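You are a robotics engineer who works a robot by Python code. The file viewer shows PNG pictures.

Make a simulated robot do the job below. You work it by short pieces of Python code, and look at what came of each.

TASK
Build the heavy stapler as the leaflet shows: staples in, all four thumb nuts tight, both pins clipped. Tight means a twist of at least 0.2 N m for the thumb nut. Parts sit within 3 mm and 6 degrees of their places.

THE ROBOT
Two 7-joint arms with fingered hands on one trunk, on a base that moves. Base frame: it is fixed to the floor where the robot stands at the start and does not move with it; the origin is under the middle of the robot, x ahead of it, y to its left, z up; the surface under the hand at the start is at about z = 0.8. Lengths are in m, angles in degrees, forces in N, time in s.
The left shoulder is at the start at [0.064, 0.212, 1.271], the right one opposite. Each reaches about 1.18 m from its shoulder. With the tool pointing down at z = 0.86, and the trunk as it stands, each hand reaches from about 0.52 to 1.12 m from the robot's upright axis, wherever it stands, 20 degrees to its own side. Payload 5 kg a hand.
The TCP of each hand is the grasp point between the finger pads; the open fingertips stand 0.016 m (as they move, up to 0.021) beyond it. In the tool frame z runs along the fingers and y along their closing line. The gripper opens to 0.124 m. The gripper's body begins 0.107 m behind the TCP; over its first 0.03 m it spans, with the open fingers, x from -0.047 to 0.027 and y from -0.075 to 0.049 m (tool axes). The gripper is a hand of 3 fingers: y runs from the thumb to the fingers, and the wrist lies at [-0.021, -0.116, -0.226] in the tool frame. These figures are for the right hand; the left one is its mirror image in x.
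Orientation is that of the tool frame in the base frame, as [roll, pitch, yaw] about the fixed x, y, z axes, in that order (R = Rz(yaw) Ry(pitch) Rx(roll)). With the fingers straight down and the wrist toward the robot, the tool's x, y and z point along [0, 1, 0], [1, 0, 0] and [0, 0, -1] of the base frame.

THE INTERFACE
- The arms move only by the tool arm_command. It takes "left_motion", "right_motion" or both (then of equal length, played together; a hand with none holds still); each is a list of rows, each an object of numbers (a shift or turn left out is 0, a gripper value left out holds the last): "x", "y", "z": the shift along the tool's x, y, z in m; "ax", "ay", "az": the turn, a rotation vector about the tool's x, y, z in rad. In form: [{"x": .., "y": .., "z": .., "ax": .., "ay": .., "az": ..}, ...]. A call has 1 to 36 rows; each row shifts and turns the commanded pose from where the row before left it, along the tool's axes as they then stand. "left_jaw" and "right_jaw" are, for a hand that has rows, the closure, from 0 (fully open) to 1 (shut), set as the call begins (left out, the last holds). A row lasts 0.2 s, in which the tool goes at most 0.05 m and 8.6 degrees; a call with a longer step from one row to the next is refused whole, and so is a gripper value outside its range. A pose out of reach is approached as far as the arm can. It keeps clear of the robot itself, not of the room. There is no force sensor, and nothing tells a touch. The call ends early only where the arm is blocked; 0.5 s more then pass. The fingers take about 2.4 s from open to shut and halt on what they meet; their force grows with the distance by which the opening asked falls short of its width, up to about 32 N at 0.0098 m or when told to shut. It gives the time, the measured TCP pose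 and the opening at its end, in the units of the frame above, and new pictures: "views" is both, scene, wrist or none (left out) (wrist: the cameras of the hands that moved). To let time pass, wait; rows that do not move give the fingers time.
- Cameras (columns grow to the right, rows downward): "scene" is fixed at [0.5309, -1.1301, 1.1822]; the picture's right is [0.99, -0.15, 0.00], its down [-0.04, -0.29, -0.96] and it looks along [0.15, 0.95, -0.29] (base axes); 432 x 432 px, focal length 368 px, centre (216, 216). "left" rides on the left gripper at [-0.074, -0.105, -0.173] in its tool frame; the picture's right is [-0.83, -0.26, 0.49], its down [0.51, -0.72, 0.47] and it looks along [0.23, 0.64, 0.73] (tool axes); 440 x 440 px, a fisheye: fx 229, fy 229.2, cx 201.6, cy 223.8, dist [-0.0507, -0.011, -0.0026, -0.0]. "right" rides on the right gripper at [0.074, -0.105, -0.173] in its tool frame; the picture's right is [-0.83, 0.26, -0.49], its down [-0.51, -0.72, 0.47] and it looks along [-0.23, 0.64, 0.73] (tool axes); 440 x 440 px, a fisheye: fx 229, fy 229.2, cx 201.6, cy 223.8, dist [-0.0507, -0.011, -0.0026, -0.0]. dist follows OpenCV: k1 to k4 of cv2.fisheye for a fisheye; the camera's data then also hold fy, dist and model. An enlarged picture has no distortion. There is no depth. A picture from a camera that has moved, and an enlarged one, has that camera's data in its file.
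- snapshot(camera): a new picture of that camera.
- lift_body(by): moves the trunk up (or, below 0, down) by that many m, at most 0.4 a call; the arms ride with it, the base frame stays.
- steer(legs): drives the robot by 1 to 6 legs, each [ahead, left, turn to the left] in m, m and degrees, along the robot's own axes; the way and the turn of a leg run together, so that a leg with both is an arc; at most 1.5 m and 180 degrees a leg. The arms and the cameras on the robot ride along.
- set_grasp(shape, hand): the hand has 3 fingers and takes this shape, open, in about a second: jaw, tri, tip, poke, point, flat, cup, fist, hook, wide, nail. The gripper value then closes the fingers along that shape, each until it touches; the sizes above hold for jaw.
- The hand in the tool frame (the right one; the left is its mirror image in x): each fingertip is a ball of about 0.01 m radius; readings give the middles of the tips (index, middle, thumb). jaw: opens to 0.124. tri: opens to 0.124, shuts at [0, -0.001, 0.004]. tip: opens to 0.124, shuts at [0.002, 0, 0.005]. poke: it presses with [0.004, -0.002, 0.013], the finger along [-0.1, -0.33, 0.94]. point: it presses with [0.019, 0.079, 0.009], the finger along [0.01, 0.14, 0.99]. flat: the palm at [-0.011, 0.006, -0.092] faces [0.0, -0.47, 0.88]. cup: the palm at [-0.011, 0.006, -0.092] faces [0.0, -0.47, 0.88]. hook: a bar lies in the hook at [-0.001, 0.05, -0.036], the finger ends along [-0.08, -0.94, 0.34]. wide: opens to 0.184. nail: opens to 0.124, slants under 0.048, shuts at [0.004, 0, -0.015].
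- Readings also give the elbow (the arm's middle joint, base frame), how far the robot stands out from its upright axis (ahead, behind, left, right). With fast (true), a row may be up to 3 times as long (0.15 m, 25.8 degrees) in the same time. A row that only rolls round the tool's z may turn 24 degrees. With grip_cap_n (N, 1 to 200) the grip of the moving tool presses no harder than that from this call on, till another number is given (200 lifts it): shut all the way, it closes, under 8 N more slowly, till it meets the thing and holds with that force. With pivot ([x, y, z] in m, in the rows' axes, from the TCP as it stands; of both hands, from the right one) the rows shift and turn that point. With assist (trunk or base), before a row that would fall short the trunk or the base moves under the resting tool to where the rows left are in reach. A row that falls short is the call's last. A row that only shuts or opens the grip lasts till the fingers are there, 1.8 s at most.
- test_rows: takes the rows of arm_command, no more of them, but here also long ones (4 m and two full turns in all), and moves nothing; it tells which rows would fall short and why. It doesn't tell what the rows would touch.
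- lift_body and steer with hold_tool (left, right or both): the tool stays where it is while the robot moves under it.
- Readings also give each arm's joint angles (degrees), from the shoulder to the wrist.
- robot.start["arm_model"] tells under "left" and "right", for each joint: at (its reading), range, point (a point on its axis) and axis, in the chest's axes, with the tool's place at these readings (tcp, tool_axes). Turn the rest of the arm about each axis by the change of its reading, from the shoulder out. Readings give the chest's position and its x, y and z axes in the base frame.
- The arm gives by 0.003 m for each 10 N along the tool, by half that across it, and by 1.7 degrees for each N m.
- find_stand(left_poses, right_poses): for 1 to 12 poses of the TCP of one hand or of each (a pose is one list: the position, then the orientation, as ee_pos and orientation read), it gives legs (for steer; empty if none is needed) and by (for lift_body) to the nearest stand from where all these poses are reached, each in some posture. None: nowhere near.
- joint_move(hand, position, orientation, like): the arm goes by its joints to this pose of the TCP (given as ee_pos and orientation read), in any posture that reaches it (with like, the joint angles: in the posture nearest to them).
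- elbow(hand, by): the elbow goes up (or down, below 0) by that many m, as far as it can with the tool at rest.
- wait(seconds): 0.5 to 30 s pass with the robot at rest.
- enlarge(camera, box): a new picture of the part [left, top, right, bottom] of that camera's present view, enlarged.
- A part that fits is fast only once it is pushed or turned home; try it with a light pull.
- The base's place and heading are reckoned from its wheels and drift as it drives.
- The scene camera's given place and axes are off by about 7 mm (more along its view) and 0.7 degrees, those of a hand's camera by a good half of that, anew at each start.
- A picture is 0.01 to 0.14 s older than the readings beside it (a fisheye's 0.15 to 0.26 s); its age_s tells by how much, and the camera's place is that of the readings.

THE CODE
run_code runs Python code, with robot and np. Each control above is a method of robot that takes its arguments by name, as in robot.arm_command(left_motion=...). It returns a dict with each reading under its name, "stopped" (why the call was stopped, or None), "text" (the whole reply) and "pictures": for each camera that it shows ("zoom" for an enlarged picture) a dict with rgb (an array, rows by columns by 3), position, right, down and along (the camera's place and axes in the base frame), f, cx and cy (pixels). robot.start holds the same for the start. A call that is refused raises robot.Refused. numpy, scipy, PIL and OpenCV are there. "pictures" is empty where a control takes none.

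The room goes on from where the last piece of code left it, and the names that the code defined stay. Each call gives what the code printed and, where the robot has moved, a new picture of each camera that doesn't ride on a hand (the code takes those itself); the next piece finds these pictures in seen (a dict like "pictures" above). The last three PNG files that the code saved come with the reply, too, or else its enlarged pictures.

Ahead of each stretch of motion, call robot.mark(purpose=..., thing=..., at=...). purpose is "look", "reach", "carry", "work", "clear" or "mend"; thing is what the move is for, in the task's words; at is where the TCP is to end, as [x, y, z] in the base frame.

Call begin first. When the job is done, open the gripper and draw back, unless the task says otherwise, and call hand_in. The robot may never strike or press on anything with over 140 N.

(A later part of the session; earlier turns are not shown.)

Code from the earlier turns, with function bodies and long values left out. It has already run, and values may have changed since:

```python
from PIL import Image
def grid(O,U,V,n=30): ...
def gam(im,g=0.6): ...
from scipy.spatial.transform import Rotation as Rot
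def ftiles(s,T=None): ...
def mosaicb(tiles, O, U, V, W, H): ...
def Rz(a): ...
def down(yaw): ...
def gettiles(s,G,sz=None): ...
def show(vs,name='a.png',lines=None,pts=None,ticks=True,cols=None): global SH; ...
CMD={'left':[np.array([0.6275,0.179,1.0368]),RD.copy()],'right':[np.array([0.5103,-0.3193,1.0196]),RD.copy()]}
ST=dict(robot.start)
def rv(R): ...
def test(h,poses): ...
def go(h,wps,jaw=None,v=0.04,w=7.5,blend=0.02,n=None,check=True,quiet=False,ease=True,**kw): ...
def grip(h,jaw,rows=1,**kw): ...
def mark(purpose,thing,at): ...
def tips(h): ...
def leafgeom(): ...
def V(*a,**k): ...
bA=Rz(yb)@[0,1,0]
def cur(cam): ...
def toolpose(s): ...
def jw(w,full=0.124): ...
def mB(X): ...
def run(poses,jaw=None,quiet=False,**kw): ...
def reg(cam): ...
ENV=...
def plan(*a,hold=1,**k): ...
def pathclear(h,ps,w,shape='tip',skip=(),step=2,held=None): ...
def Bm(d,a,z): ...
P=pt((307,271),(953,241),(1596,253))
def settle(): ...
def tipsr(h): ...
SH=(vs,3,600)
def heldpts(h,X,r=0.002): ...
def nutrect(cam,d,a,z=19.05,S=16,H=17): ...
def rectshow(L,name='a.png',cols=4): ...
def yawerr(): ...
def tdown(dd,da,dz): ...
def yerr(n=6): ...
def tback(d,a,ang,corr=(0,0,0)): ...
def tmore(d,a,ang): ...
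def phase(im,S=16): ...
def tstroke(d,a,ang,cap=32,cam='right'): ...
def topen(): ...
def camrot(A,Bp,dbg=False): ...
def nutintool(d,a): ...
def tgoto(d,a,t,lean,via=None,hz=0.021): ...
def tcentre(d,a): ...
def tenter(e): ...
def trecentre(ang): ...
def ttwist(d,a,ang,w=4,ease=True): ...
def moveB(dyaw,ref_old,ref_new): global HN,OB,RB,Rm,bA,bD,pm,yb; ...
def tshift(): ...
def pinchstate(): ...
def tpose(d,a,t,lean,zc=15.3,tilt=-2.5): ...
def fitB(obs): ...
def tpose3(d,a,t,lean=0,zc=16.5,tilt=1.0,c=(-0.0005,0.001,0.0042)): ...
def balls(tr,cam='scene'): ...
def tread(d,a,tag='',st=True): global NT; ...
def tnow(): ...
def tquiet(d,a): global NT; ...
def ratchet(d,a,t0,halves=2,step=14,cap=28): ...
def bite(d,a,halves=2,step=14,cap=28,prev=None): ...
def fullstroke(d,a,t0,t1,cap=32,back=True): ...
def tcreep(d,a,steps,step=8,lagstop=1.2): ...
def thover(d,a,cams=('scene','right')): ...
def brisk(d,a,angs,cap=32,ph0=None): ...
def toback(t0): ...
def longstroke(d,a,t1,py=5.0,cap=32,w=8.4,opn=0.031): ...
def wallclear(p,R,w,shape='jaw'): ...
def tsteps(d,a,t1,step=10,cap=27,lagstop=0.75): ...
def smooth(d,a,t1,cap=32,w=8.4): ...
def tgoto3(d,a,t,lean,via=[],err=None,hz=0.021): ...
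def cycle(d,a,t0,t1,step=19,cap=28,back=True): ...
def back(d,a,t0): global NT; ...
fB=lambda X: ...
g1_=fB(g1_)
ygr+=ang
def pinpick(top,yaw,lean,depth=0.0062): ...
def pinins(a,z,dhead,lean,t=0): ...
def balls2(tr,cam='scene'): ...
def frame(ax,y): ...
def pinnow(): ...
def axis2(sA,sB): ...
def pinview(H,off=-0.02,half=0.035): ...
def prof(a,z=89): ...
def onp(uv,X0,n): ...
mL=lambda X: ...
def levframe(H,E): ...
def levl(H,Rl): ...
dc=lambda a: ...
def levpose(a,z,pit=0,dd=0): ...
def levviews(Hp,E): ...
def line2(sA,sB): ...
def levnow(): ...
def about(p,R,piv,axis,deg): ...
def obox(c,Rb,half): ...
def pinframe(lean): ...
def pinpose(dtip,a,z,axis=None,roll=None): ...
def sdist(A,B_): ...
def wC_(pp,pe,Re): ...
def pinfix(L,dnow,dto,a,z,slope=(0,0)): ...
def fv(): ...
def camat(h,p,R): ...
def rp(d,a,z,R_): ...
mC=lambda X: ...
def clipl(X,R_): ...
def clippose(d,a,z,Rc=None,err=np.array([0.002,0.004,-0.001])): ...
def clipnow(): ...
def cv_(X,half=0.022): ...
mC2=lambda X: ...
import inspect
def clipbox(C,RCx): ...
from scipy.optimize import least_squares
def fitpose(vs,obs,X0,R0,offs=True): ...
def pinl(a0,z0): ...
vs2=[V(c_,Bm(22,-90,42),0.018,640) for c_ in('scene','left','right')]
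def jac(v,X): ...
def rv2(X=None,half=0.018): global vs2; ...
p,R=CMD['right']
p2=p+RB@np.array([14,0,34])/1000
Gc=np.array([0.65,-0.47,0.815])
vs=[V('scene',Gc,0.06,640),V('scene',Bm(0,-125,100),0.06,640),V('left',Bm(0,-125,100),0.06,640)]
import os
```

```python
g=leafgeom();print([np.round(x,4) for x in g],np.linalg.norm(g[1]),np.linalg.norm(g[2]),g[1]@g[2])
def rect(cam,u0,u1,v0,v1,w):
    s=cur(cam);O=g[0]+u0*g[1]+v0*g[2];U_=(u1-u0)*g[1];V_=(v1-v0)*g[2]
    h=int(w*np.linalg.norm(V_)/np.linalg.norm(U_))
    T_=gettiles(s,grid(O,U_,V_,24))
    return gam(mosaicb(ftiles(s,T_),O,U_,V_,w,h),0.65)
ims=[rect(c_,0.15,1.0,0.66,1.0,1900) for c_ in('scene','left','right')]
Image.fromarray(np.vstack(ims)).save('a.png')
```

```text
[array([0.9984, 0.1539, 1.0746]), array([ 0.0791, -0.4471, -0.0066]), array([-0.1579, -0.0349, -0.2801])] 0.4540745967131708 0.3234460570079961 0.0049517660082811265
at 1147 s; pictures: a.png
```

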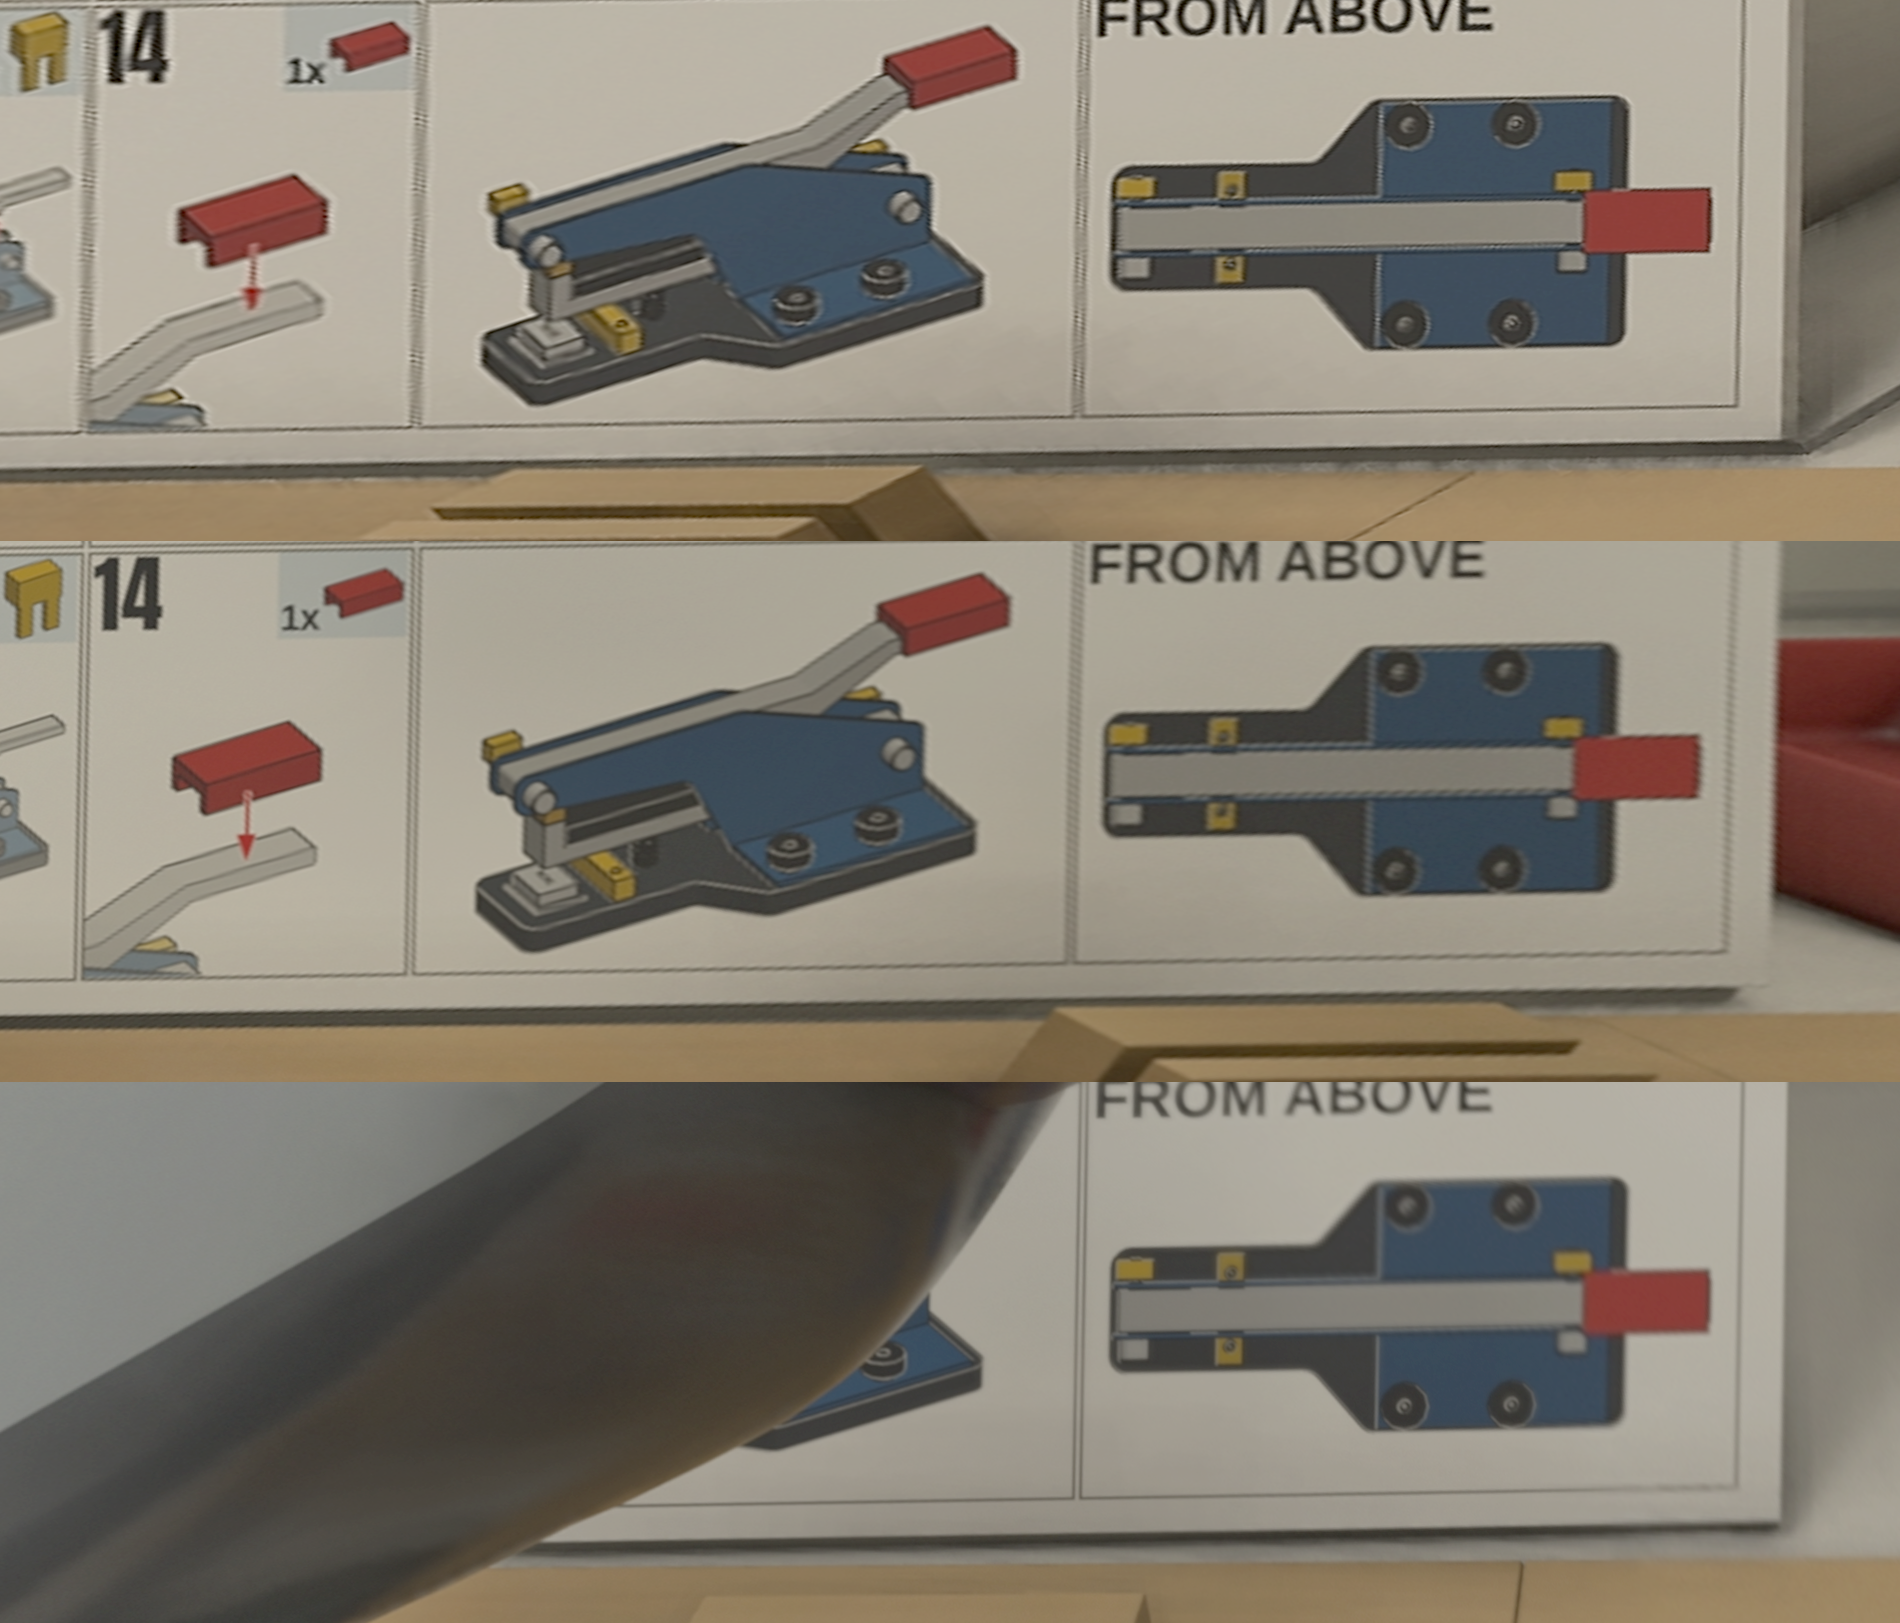

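```python
reg('left')
Gc=np.array([0.649,-0.462,0.815])
vs=[V('scene',Gc,0.04,640),V('left',Gc,0.04,640),V('right',Gc,0.045,640)]
vs+=[V(c_,Bm(0,-128,101),0.045,640) for c_ in('scene','left','right')]
show(vs,'a.png')
```

```text
left leaf pts 115 true-cmd mm [0.9 0.8 0.8] deg [ 0.35  0.25 -0.03]
at 1147 s; pictures: a.png
```

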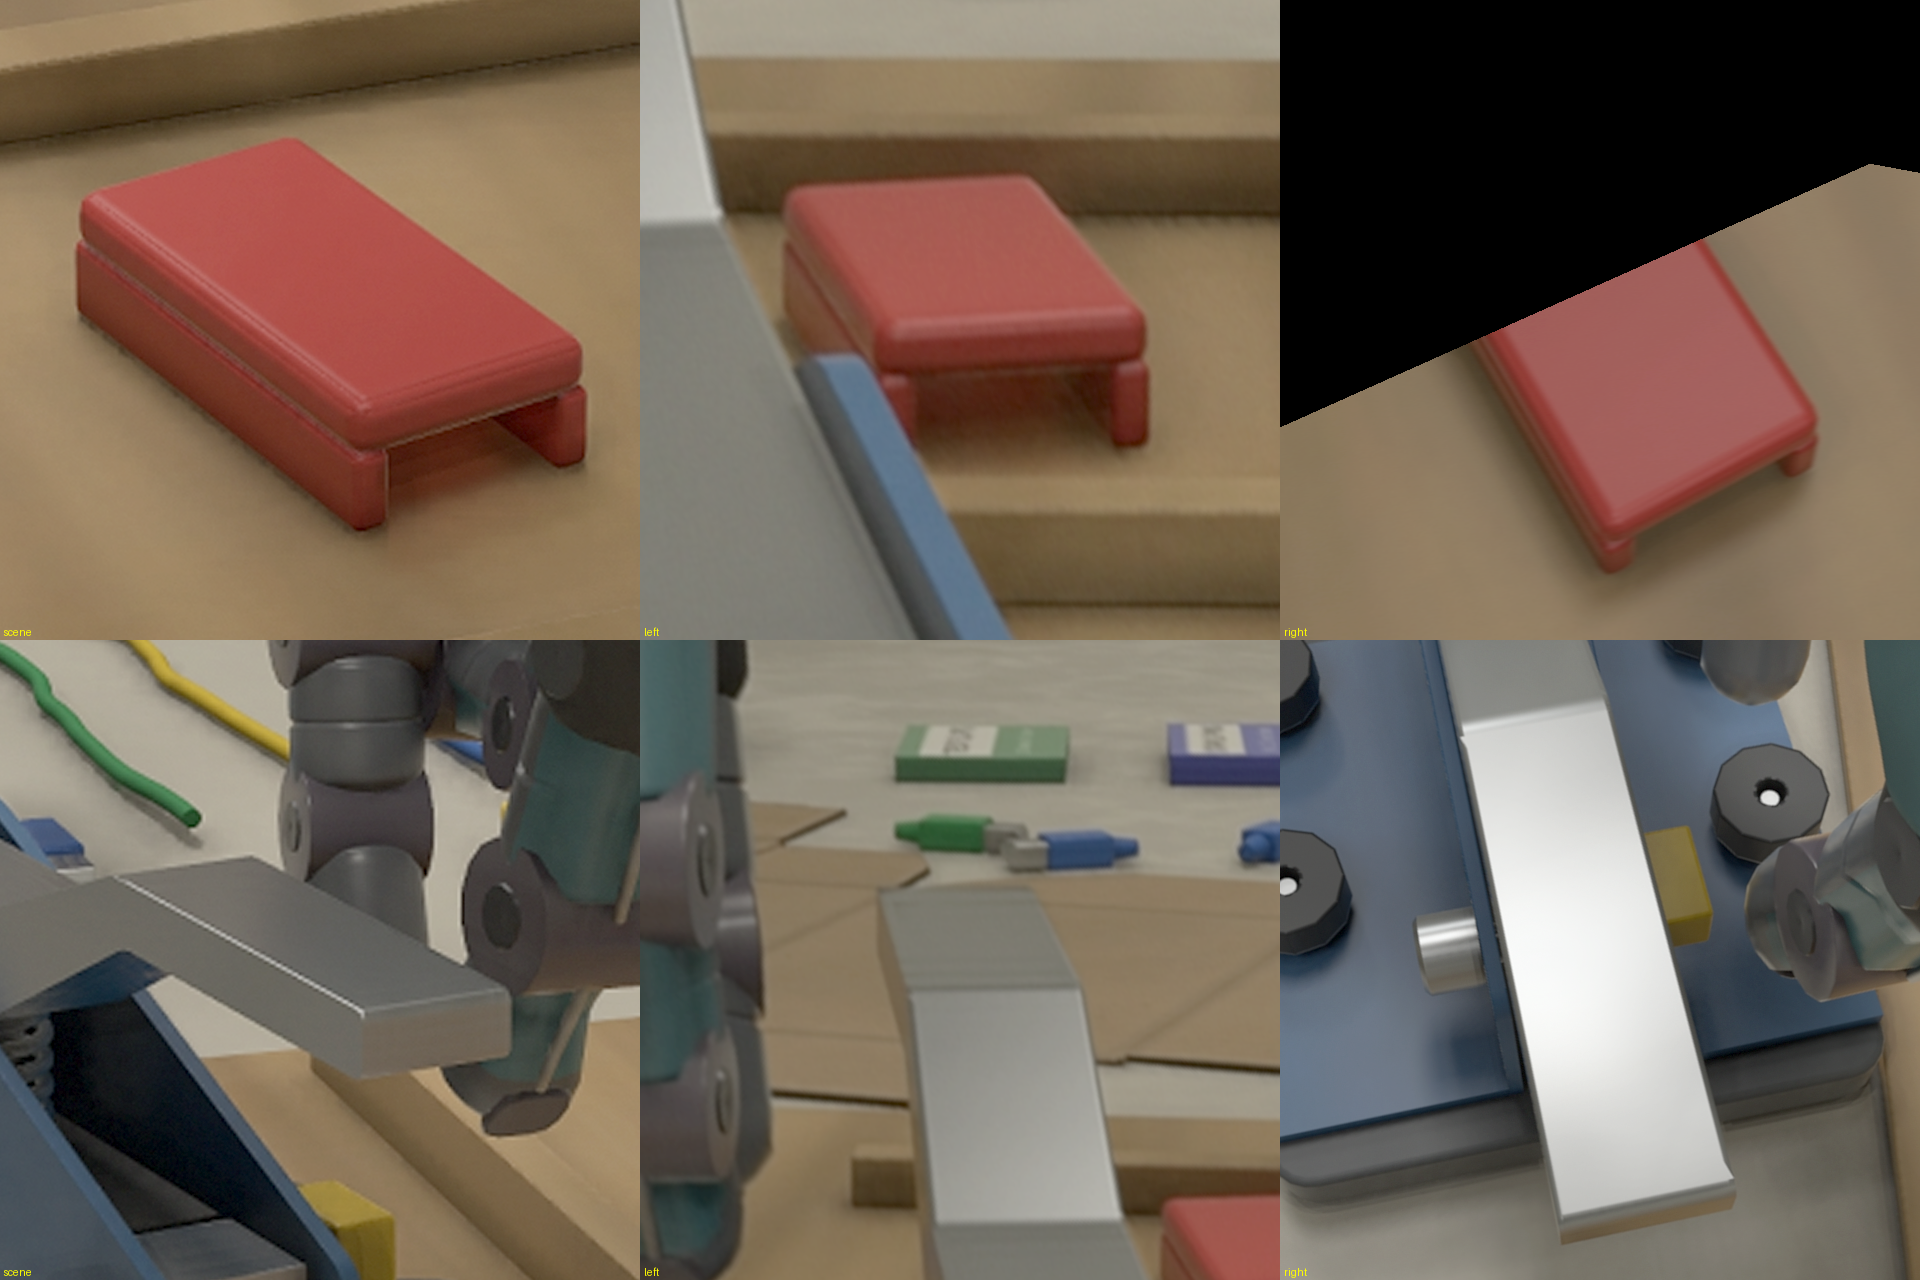

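```python
vs=SH[0]
def gp(x,k):
    cx,cy,yw,L,W,H,h,t=x[:8]
    sx,inn,sy,zz=k
    return np.array([cx/1000,cy/1000,0.807])+Rz(yw)@np.array([sx*(W/2-inn*t),sy*L/2,[0,h,H][zz]])/1000
og=[(0,(-1,0,-1,0),(358,533)),(0,(-1,1,-1,0),(387,524)),(0,(1,0,-1,0),(587,460)),(0,(1,1,-1,0),(559,469)),(0,(-1,0,1,0),(76,313)),(0,(-1,0,1,1),(76,243)),(0,(1,0,-1,1),(587,386)),(0,(-1,1,-1,1),(387,448)),(0,(1,0,1,2),(296,134)),(0,(-1,0,1,2),(78,198)),(0,(1,0,-1,2),(586,340)),
(1,(-1,0,1,0),(1149,445)),(1,(-1,1,1,0),(1113,447)),(1,(-1,0,1,1),(1149,361)),(1,(1,1,1,1),(913,375)),(1,(1,0,-1,1),(782,243)),(1,(1,0,-1,2),(782,185)),(1,(-1,0,-1,2),(1030,173)),(2,(1,0,1,0),(1603,578)),(2,(-1,0,1,0),(1817,465))]
def res(x):
    o=[]
    for i,k,uv in og: o+=list(P(vs[i],np.array([gp(x,k)]))[0]-(np.array(uv)-[640*i,0])+x[8+2*i:10+2*i])
    return np.r_[o,x[8:]*0.2]
s=least_squares(res,np.r_[649,-462,23,66,32,15,9,4,np.zeros(6)]);print(s.x.round(2),np.sqrt((s.fun**2).mean()))
xg=s.x.copy()
def lp(x,k):
    d,a,z,W,Ll,th=x[6:12];sx,fr,bt=k
    return np.array([sx*W/2,fr*Ll,-bt*th])
ol=[(3,(-1,0,0),(362,1017)),(3,(1,0,0),(510,988)),(3,(-1,0,1),(357,1078)),(3,(1,0,1),(510,1053)),(3,(-1,1,0),(113,877)),(3,(1,1,0),(250,855)),
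(4,(1,0,0),(878,888)),(4,(-1,0,0),(1031,885)),(4,(1,1,0),(910,991)),(4,(-1,1,0),(1081,988)),
(5,(-1,0,0),(1559,1218)),(5,(1,0,0),(1735,1179)),(5,(-1,0,1),(1562,1245)),(5,(1,0,1),(1735,1207)),(5,(-1,1,0),(1461,738)),(5,(1,1,0),(1609,702))]
def res2(x):
    R=RB@Rot.from_rotvec(np.radians(x[3:6])).as_matrix();X=Bm(*x[:3]);o=[]
    for i,(sx,fr,bt),uv in ol:
        o+=list(P(vs[i],np.array([X+R@np.array([sx*x[6]/2,fr*x[7],-bt*x[8]])/1000]))[0]-(np.array(uv)-[640*(i%3),640])+x[9+2*(i-3):11+2*(i-3)])
    return np.r_[o,x[9:]*0.3]
s=least_squares(res2,np.r_[-1,-163,106,0,0,0,23,72,9.5,np.zeros(6)]);print(s.x.round(2),np.sqrt((s.fun**2).mean()))
xl=s.x.copy()
```

```text
[ 649.64 -463.74   22.82   66.12   33.29   16.99   10.28    4.22   -1.14    3.54    0.69   -0.64   -0.24   -0.58] 1.6005915230319419
[  -1.46 -163.63  104.68   -0.06   -0.86   -0.08   23.01   75.76    9.47    0.53   -1.1     2.32   -2.87    0.62    4.22] 2.4926292844628026
at 1147 s; pictures: none, as the robot has not moved
```

```python
ygr=22.8;RG=Rz(ygr);GC=np.array([0.64964,-0.46374,0.807])
ENV['grip']=obox(GC+[0,0,0.0085],RG,[0.01665,0.033,0.0085])
Rg=down(ygr-2.7)
gG=GC+[0,0,0.018]-Rg@np.array([0.00085,-0.0005,0])
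hovG=gG+[0,0,0.03]-np.array([0.002,0.003,0])
p,R=CMD['right']
wG=[(p+RB@np.array([0.012,-0.005,0.04]),R),(Bm(50,-190,150),down(70)),(hovG+[0.005,0.02,0.04],down(24)),(hovG,Rg,0.02)]
psG=plan('right',wG,0.04,7,0.03,None)
print(test('right',psG))
ENV.pop('clip2',None)
_=pathclear('right',psG,0.05,'tip',step=1)
```

```text
True
right 18 rows; ik err 0.0 end q [ 71.  81. -65. 107.  73. -37.   9.] cam 88 [('lever', (15.9, 0)), ('grip', (20.9, 16)), ('plateB', (31.6, 0)), ('boardR', (33.8, 16))]
at 1147 s; pictures: scene
```

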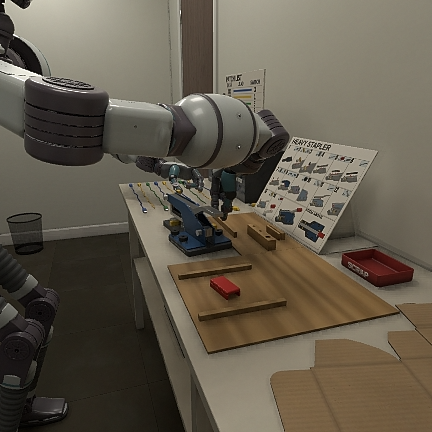

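```python
mark('reach','grip',hovG)
run({'right':psG},{'right':jw(0.048)},grip_cap_n=10)
settle();reg('right')
def gripl(X,R_):
    W,L,H,h,t=33.3,66.1,17,10.3,4.2
    f=lambda pts:np.array([X+R_@np.array(p_)/1000 for p_ in pts])
    pf=[(-W/2,0),(-W/2+t,0),(-W/2+t,h),(W/2-t,h),(W/2-t,0),(W/2,0),(W/2,H),(-W/2,H),(-W/2,0)]
    return [f([(x,y,z) for x,z in pf]) for y in(-L/2,L/2)]+[f([(x,-L/2,z),(x,L/2,z)]) for x in(-W/2,W/2) for z in(0,H)]
print(ST['right_gripper_width'],((tipsr('right')[[0,2]]-GC)@RG*1000).round(1),((tips('right')[[0,2]]-GC)@RG*1000).round(1))
vs=[V(c_,GC+[0,0,0.02],0.055,640) for c_ in('scene','left','right')]
show(vs,'a.png',lines=gripl(GC,RG),pts=tipsr('right')[[0,2]])
```

```text
right t=1151.3 cmd [ 0.6484 -0.4674  0.855 ] meas-cmd mm [ 0.3  3.7 -1.7] deg [ 0.25  0.2  -0.2 ] w 0.047 q [88.7, 81.6, -85.1, 106.9, 73.5, -34.8, 11.0]
right leaf pts 115 true-cmd mm [ 0.8  3.8 -0.7] deg [ 0.31  0.14 -0.06]
0.047 [[ 32.1  -0.3  42.2]
 [-35.1   2.3  43.2]] [[ 31.6  -0.   41.2]
 [-35.5   2.5  42.4]]
at 1152 s; pictures: scene, a.png
```

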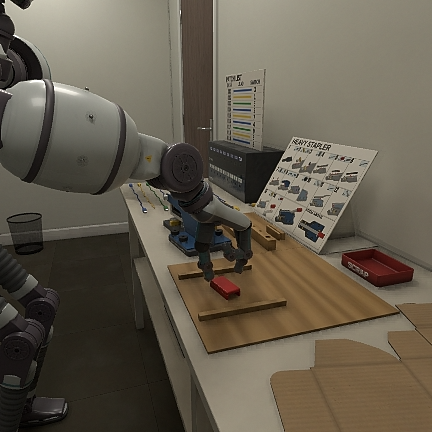

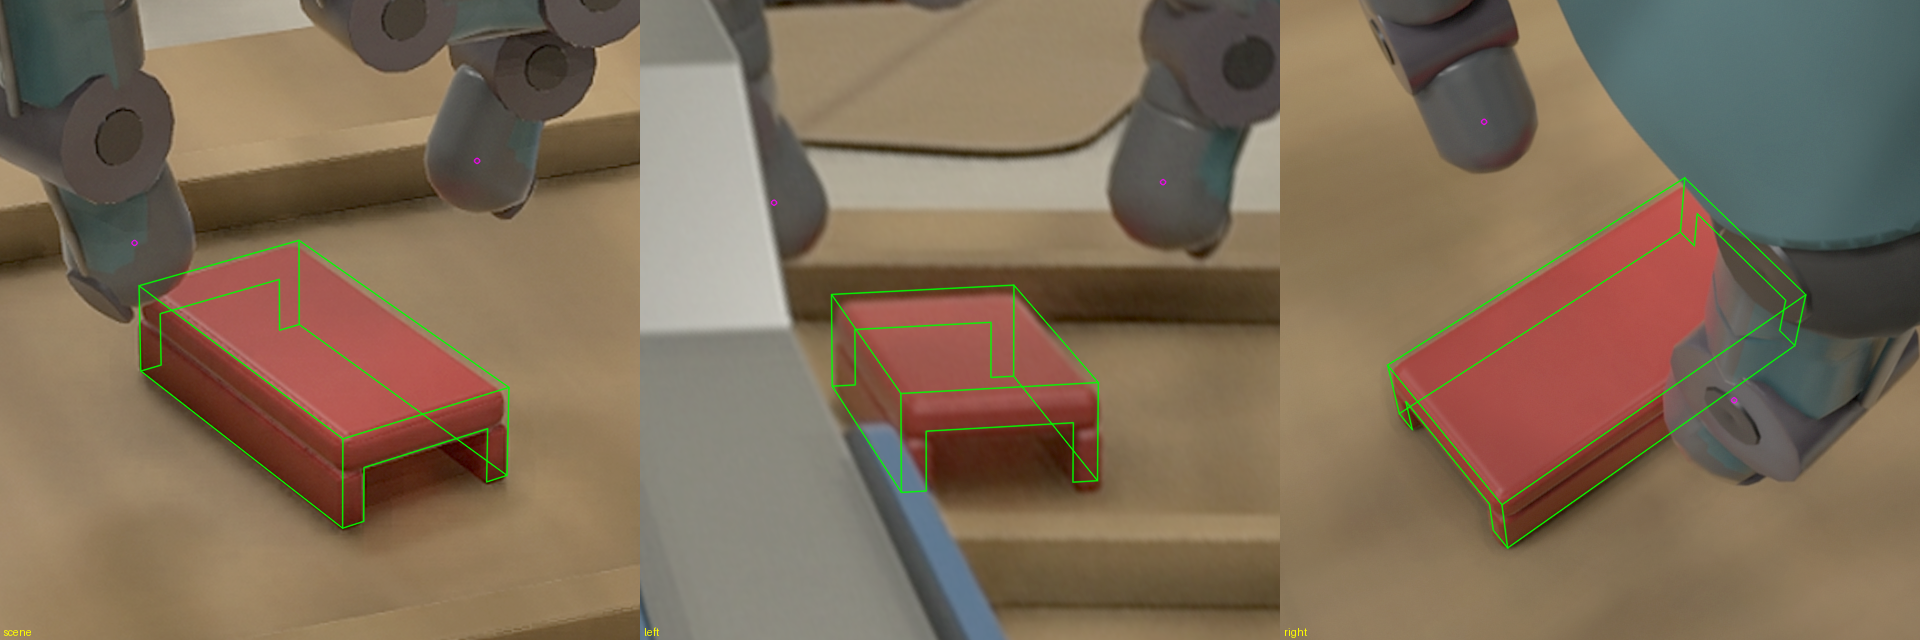

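```python
p,R=CMD['right']
p2=p+RG@np.array([2.0,-1.3,-29.3])/1000
mark('reach','grip',p2)
go('right',[(p+RG@np.array([2.0,-1.3,-20])/1000,R,0.008),(p2,R,0.003)],blend=0.003)
settle();reg('right')
print(((tipsr('right')[[0,2]]-GC)@RG*1000).round(1))
tt=(tipsr('right')[[0,2]]-GC)@RG*1000
assert abs(tt[:,0].mean())<2.5 and 12.8<tt[1,2]<15.2
grip('right',1.0,rows=1,grip_cap_n=8)
settle();reg('right')
print(ST['right_gripper_width'],((tipsr('right')[[0,2]]-GC)@RG*1000).round(1))
vs=[V(c_,GC+[0,0,0.012],0.045,640) for c_ in('scene','left','right')]
show(vs,'a.png',lines=gripl(GC,RG),pts=tipsr('right')[[0,2]])
```

```text
right t=1153.6 cmd [ 0.6507 -0.4678  0.8257] meas-cmd mm [-0.5  6.1 -1.1] deg [0.25 0.2  0.  ] w 0.047 q [86.4, 80.1, -85.7, 105.1, 71.7, -32.2, 11.7]
right leaf pts 109 true-cmd mm [ 0.   4.4 -0.8] deg [ 0.31  0.2  -0.01]
[[ 33.6  -0.7  12.7]
 [-33.6   1.8  13.8]]
right t=1155.9 cmd [ 0.6507 -0.4678  0.8257] meas-cmd mm [-0.4  6.1 -1.4] deg [ 0.47  0.17 -0.1 ] w 0.0312 q [86.4, 80.1, -85.7, 105.1, 71.6, -32.2, 11.7]
right leaf pts 109 true-cmd mm [ 0.   4.4 -0.9] deg [ 0.31  0.2  -0.02]
0.0312 [[ 25.9  -0.5  12.9]
 [-23.6   1.   14.4]]
at 1156 s; pictures: scene, a.png
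```

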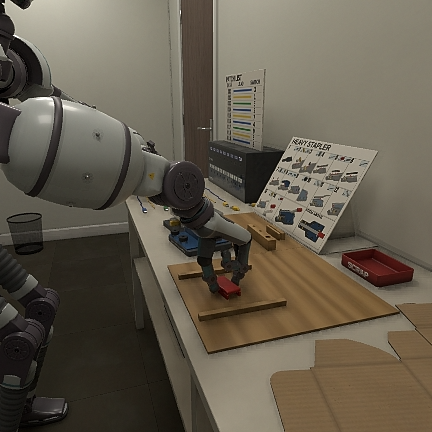

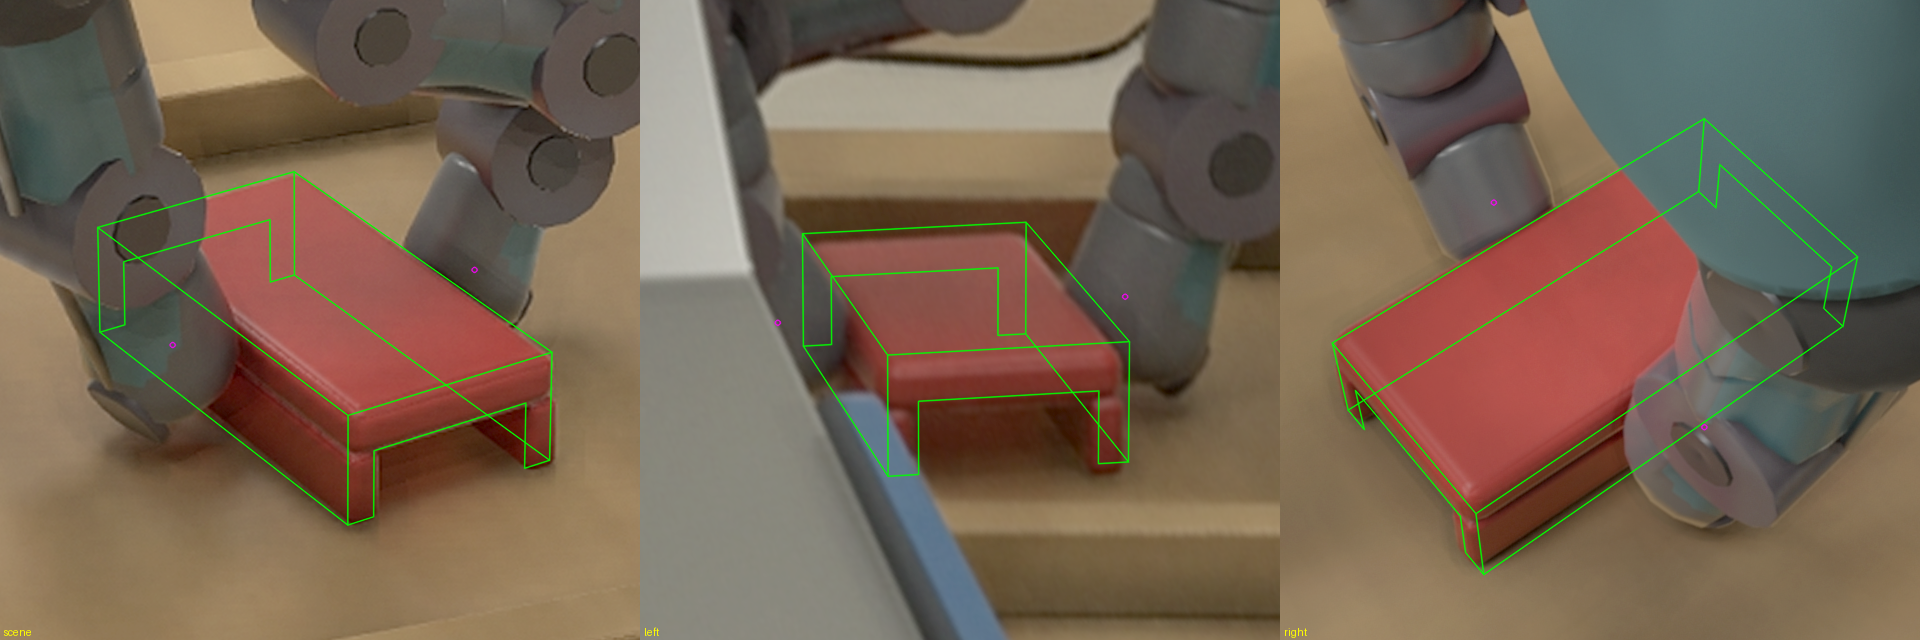

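```python
pt_,Rt=toolpose(cur('right'));GRP=(Rt.T@(GC+RG[:,0]*0.001-pt_),Rt.T@RG)
def gripnow():
    pt_,Rt=toolpose(cur('right'));return pt_+Rt@GRP[0],Rt@GRP[1]
Rl=RB@Rot.from_rotvec(np.radians(xl[3:6])).as_matrix()
Rp=Rl@GRP[1].T;pP=Bm(-1.5,-130.4,117)-Rp@GRP[0]-np.array([0.0005,0.004,-0.001])
p,R=CMD['right']
wP=[(p+[0,0,0.012],R,0.004),(p+[0,0.01,0.09],R,0.025),(pP-bA*0.07+[0,0,0.025],Rp,0.03),(pP+[0,0,0.012],Rp,0.02),(pP,Rp,0.008)]
psP=plan('right',wP,0.03,6,0.025,None)
print(test('right',psP))
hp=heldpts('right',np.vstack(gripl(p+R@GRP[0],R@GRP[1])))
_=pathclear('right',psP,0.031,'tip',skip=('grip','boardR','table'),held=hp,step=1)
mark('carry','grip',pP)
run({'right':psP})
settle();reg('right');reg('left')
Xn,Rn=gripnow();print(mB(Xn),np.degrees(rv(RB.T@Rn)).round(1),ST['right_gripper_width'])
def levl():
    X=Bm(*xl[:3]);f=lambda pts:np.array([X+Rl@np.array(p_)/1000 for p_ in pts]);w=11.5
    return [(f([(-w,0,0),(w,0,0),(w,75.8,0),(-w,75.8,0),(-w,0,0),(-w,0,-9.5),(w,0,-9.5),(w,0,0)]),(0,255,255))]
def gv(X=None,half=0.05):
    global vs2
    vs2=[V(c_,Bm(-1.5,-130,113) if X is None else X,half,640) for c_ in('scene','left','right')]
    show(vs2+vs2,'a.png');I0=Image.open('a.png').copy();show(vs2+vs2,'a.png',lines=gripl(*gripnow())+levl());I1=Image.open('a.png').copy();I1.paste(I0.crop((0,0,1920,640)),(0,0));I1.save('a.png')
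gv()
```

```text
True
right 19 rows; ik err 0.0 end q [ 85.  69. -68. 123.  55. -60.  41.] cam 100 [('lever', (10.2, 17)), ('batten2', (34.6, 0)), ('batten1', (46.2, 3)), ('plateA', (63.5, 17))]
right t=1160.5 cmd [ 0.6523 -0.2609  0.9541] meas-cmd mm [ 0.5  4.4 -1.3] deg [ 0.21  0.56 -0.28] w 0.0313 q [93.4, 69.2, -78.8, 122.9, 55.0, -57.5, 43.9]
right leaf pts 108 true-cmd mm [ 0.2  3.8 -1. ] deg [ 0.23  0.39 -0.25]
left leaf pts 115 true-cmd mm [1.  0.8 0.8] deg [ 0.36  0.25 -0.03]
[  -1.9 -130.4  117. ] [ 0.3 -0.6 -0.3] 0.0313
at 1161 s; pictures: scene, a.png
```

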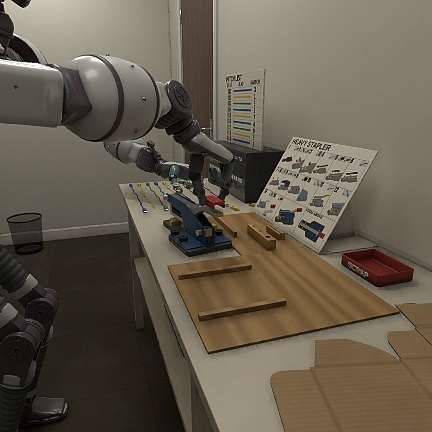

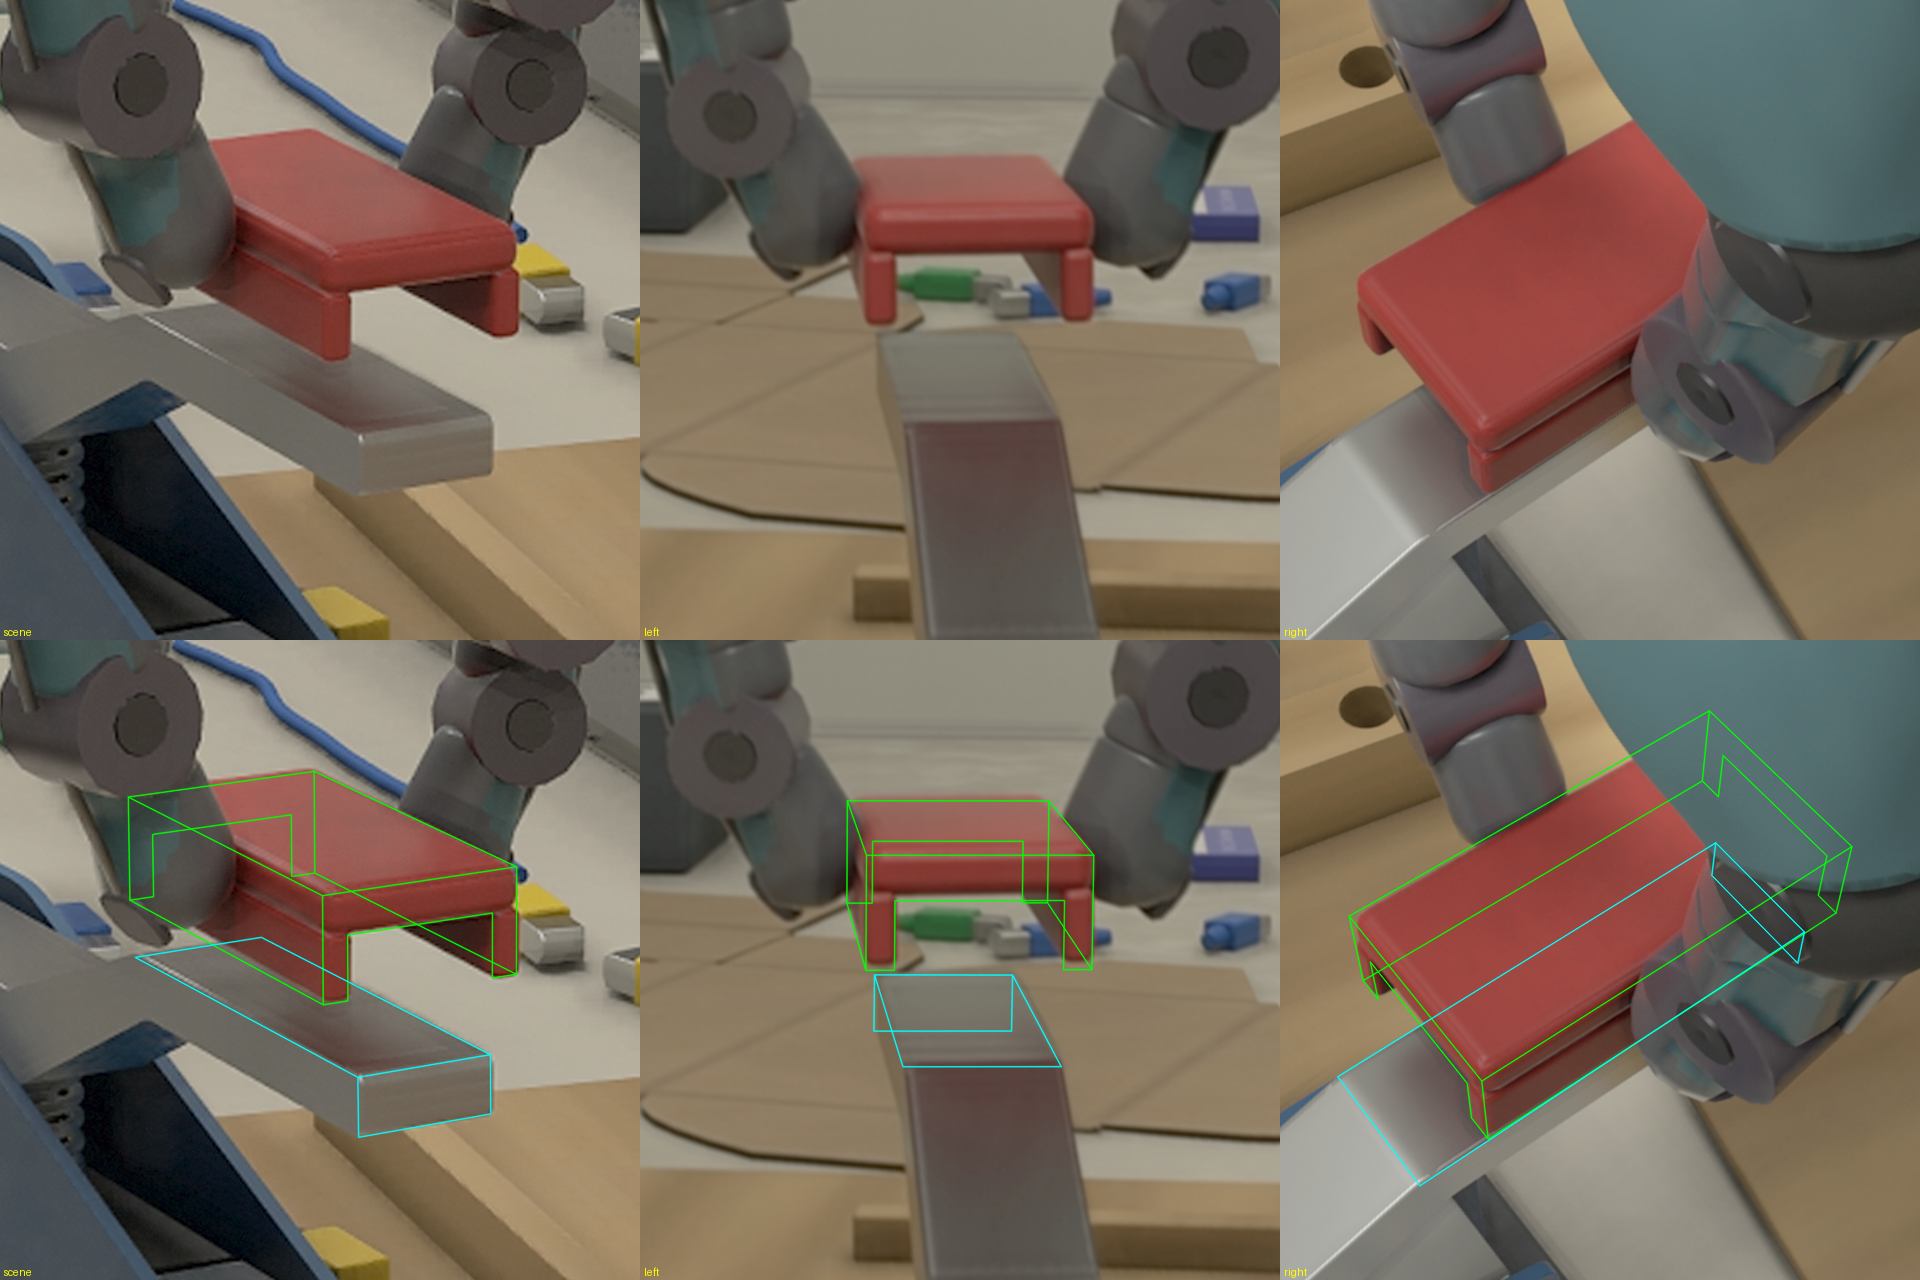

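```python
vs=[V('scene',Bm(-1.5,-163,114),0.022,640),V('left',Bm(-1.5,-97,114),0.022,640),V('right',Bm(-1.5,-95,114),0.026,640)]
show(vs+vs,'a.png');I0=Image.open('a.png').copy();show(vs+vs,'a.png',lines=gripl(*gripnow())+levl());I1=Image.open('a.png').copy();I1.paste(I0.crop((0,0,1920,640)),(0,0));I1.save('a.png')
```

```text
at 1161 s; pictures: a.png
```

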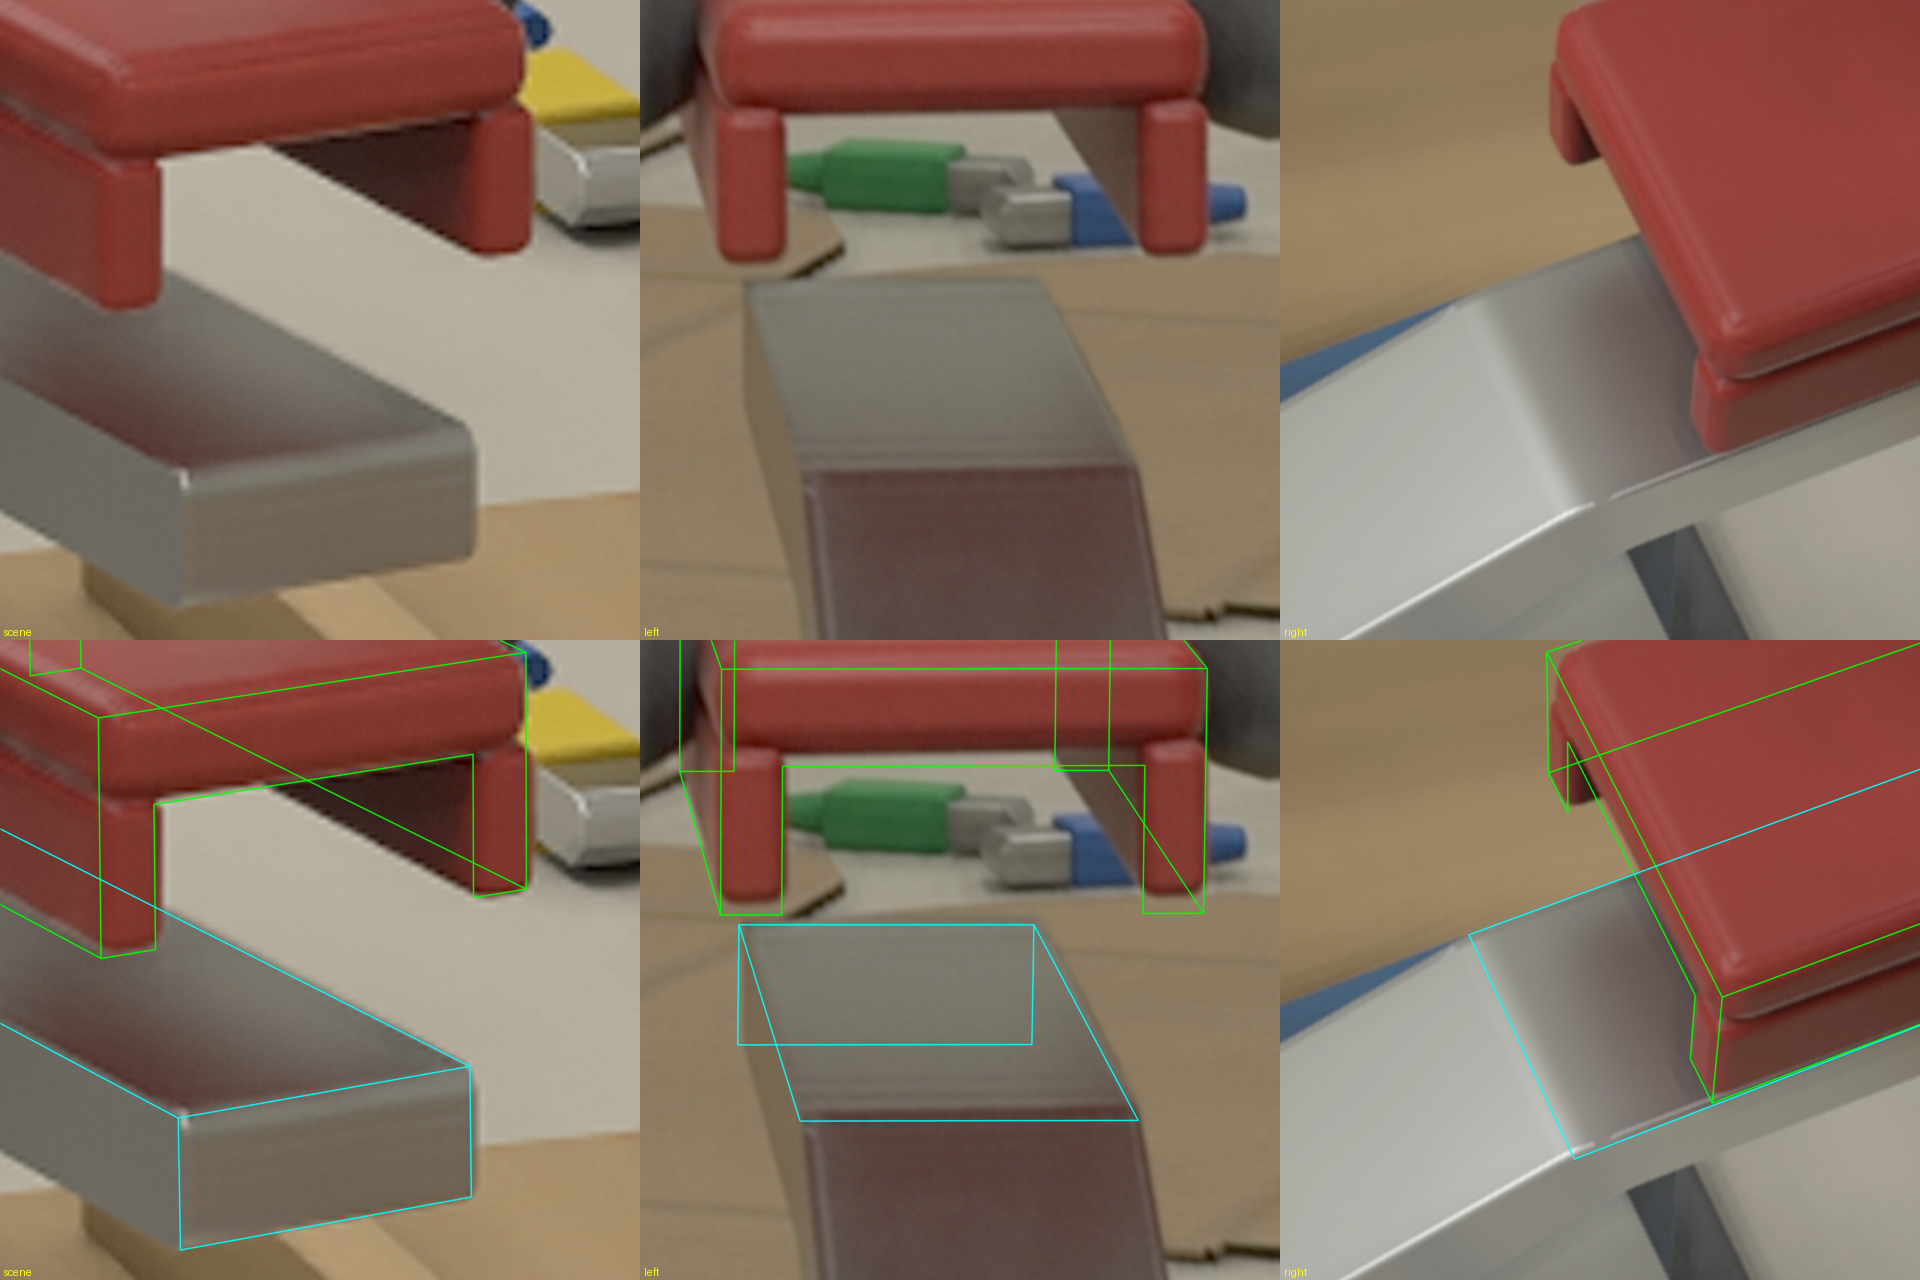

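```python
p,R=CMD['right']
p2,R2=about(p,R,p,[0,0,1.],0.25)
p2=p2+RB@np.array([0.35,0.2,-10.8])/1000
mark('carry','grip',p2)
go('right',[(p2,R2,0.002)])
settle();reg('right')
Xn,Rn=gripnow();print(mB(Xn),np.degrees(rv(RB.T@Rn)).round(1),ST['right_gripper_width'])
def gv2(z=106):
    vs=[V('scene',Bm(-1.5,-163,z),0.022,640),V('left',Bm(-1.5,-97,z),0.022,640),V('right',Bm(-1.5,-95,z),0.026,640)]
    show(vs+vs,'a.png');I0=Image.open('a.png').copy();show(vs+vs,'a.png',lines=gripl(*gripnow())+levl());I1=Image.open('a.png').copy();I1.paste(I0.crop((0,0,1920,640)),(0,0));I1.save('a.png')
gv2()
```

```text
right t=1162.8 cmd [ 0.6525 -0.2606  0.9433] meas-cmd mm [-0.1  3.3 -1. ] deg [ 0.2   0.56 -0.53] w 0.0321 q [92.4, 69.0, -79.0, 122.5, 53.9, -56.7, 44.2]
right leaf pts 108 true-cmd mm [ 0.3  3.3 -0.7] deg [ 0.22  0.46 -0.49]
[  -1.7 -130.7  106.5] [ 0.3 -0.5 -0.3] 0.0321
at 1163 s; pictures: scene, a.png
```

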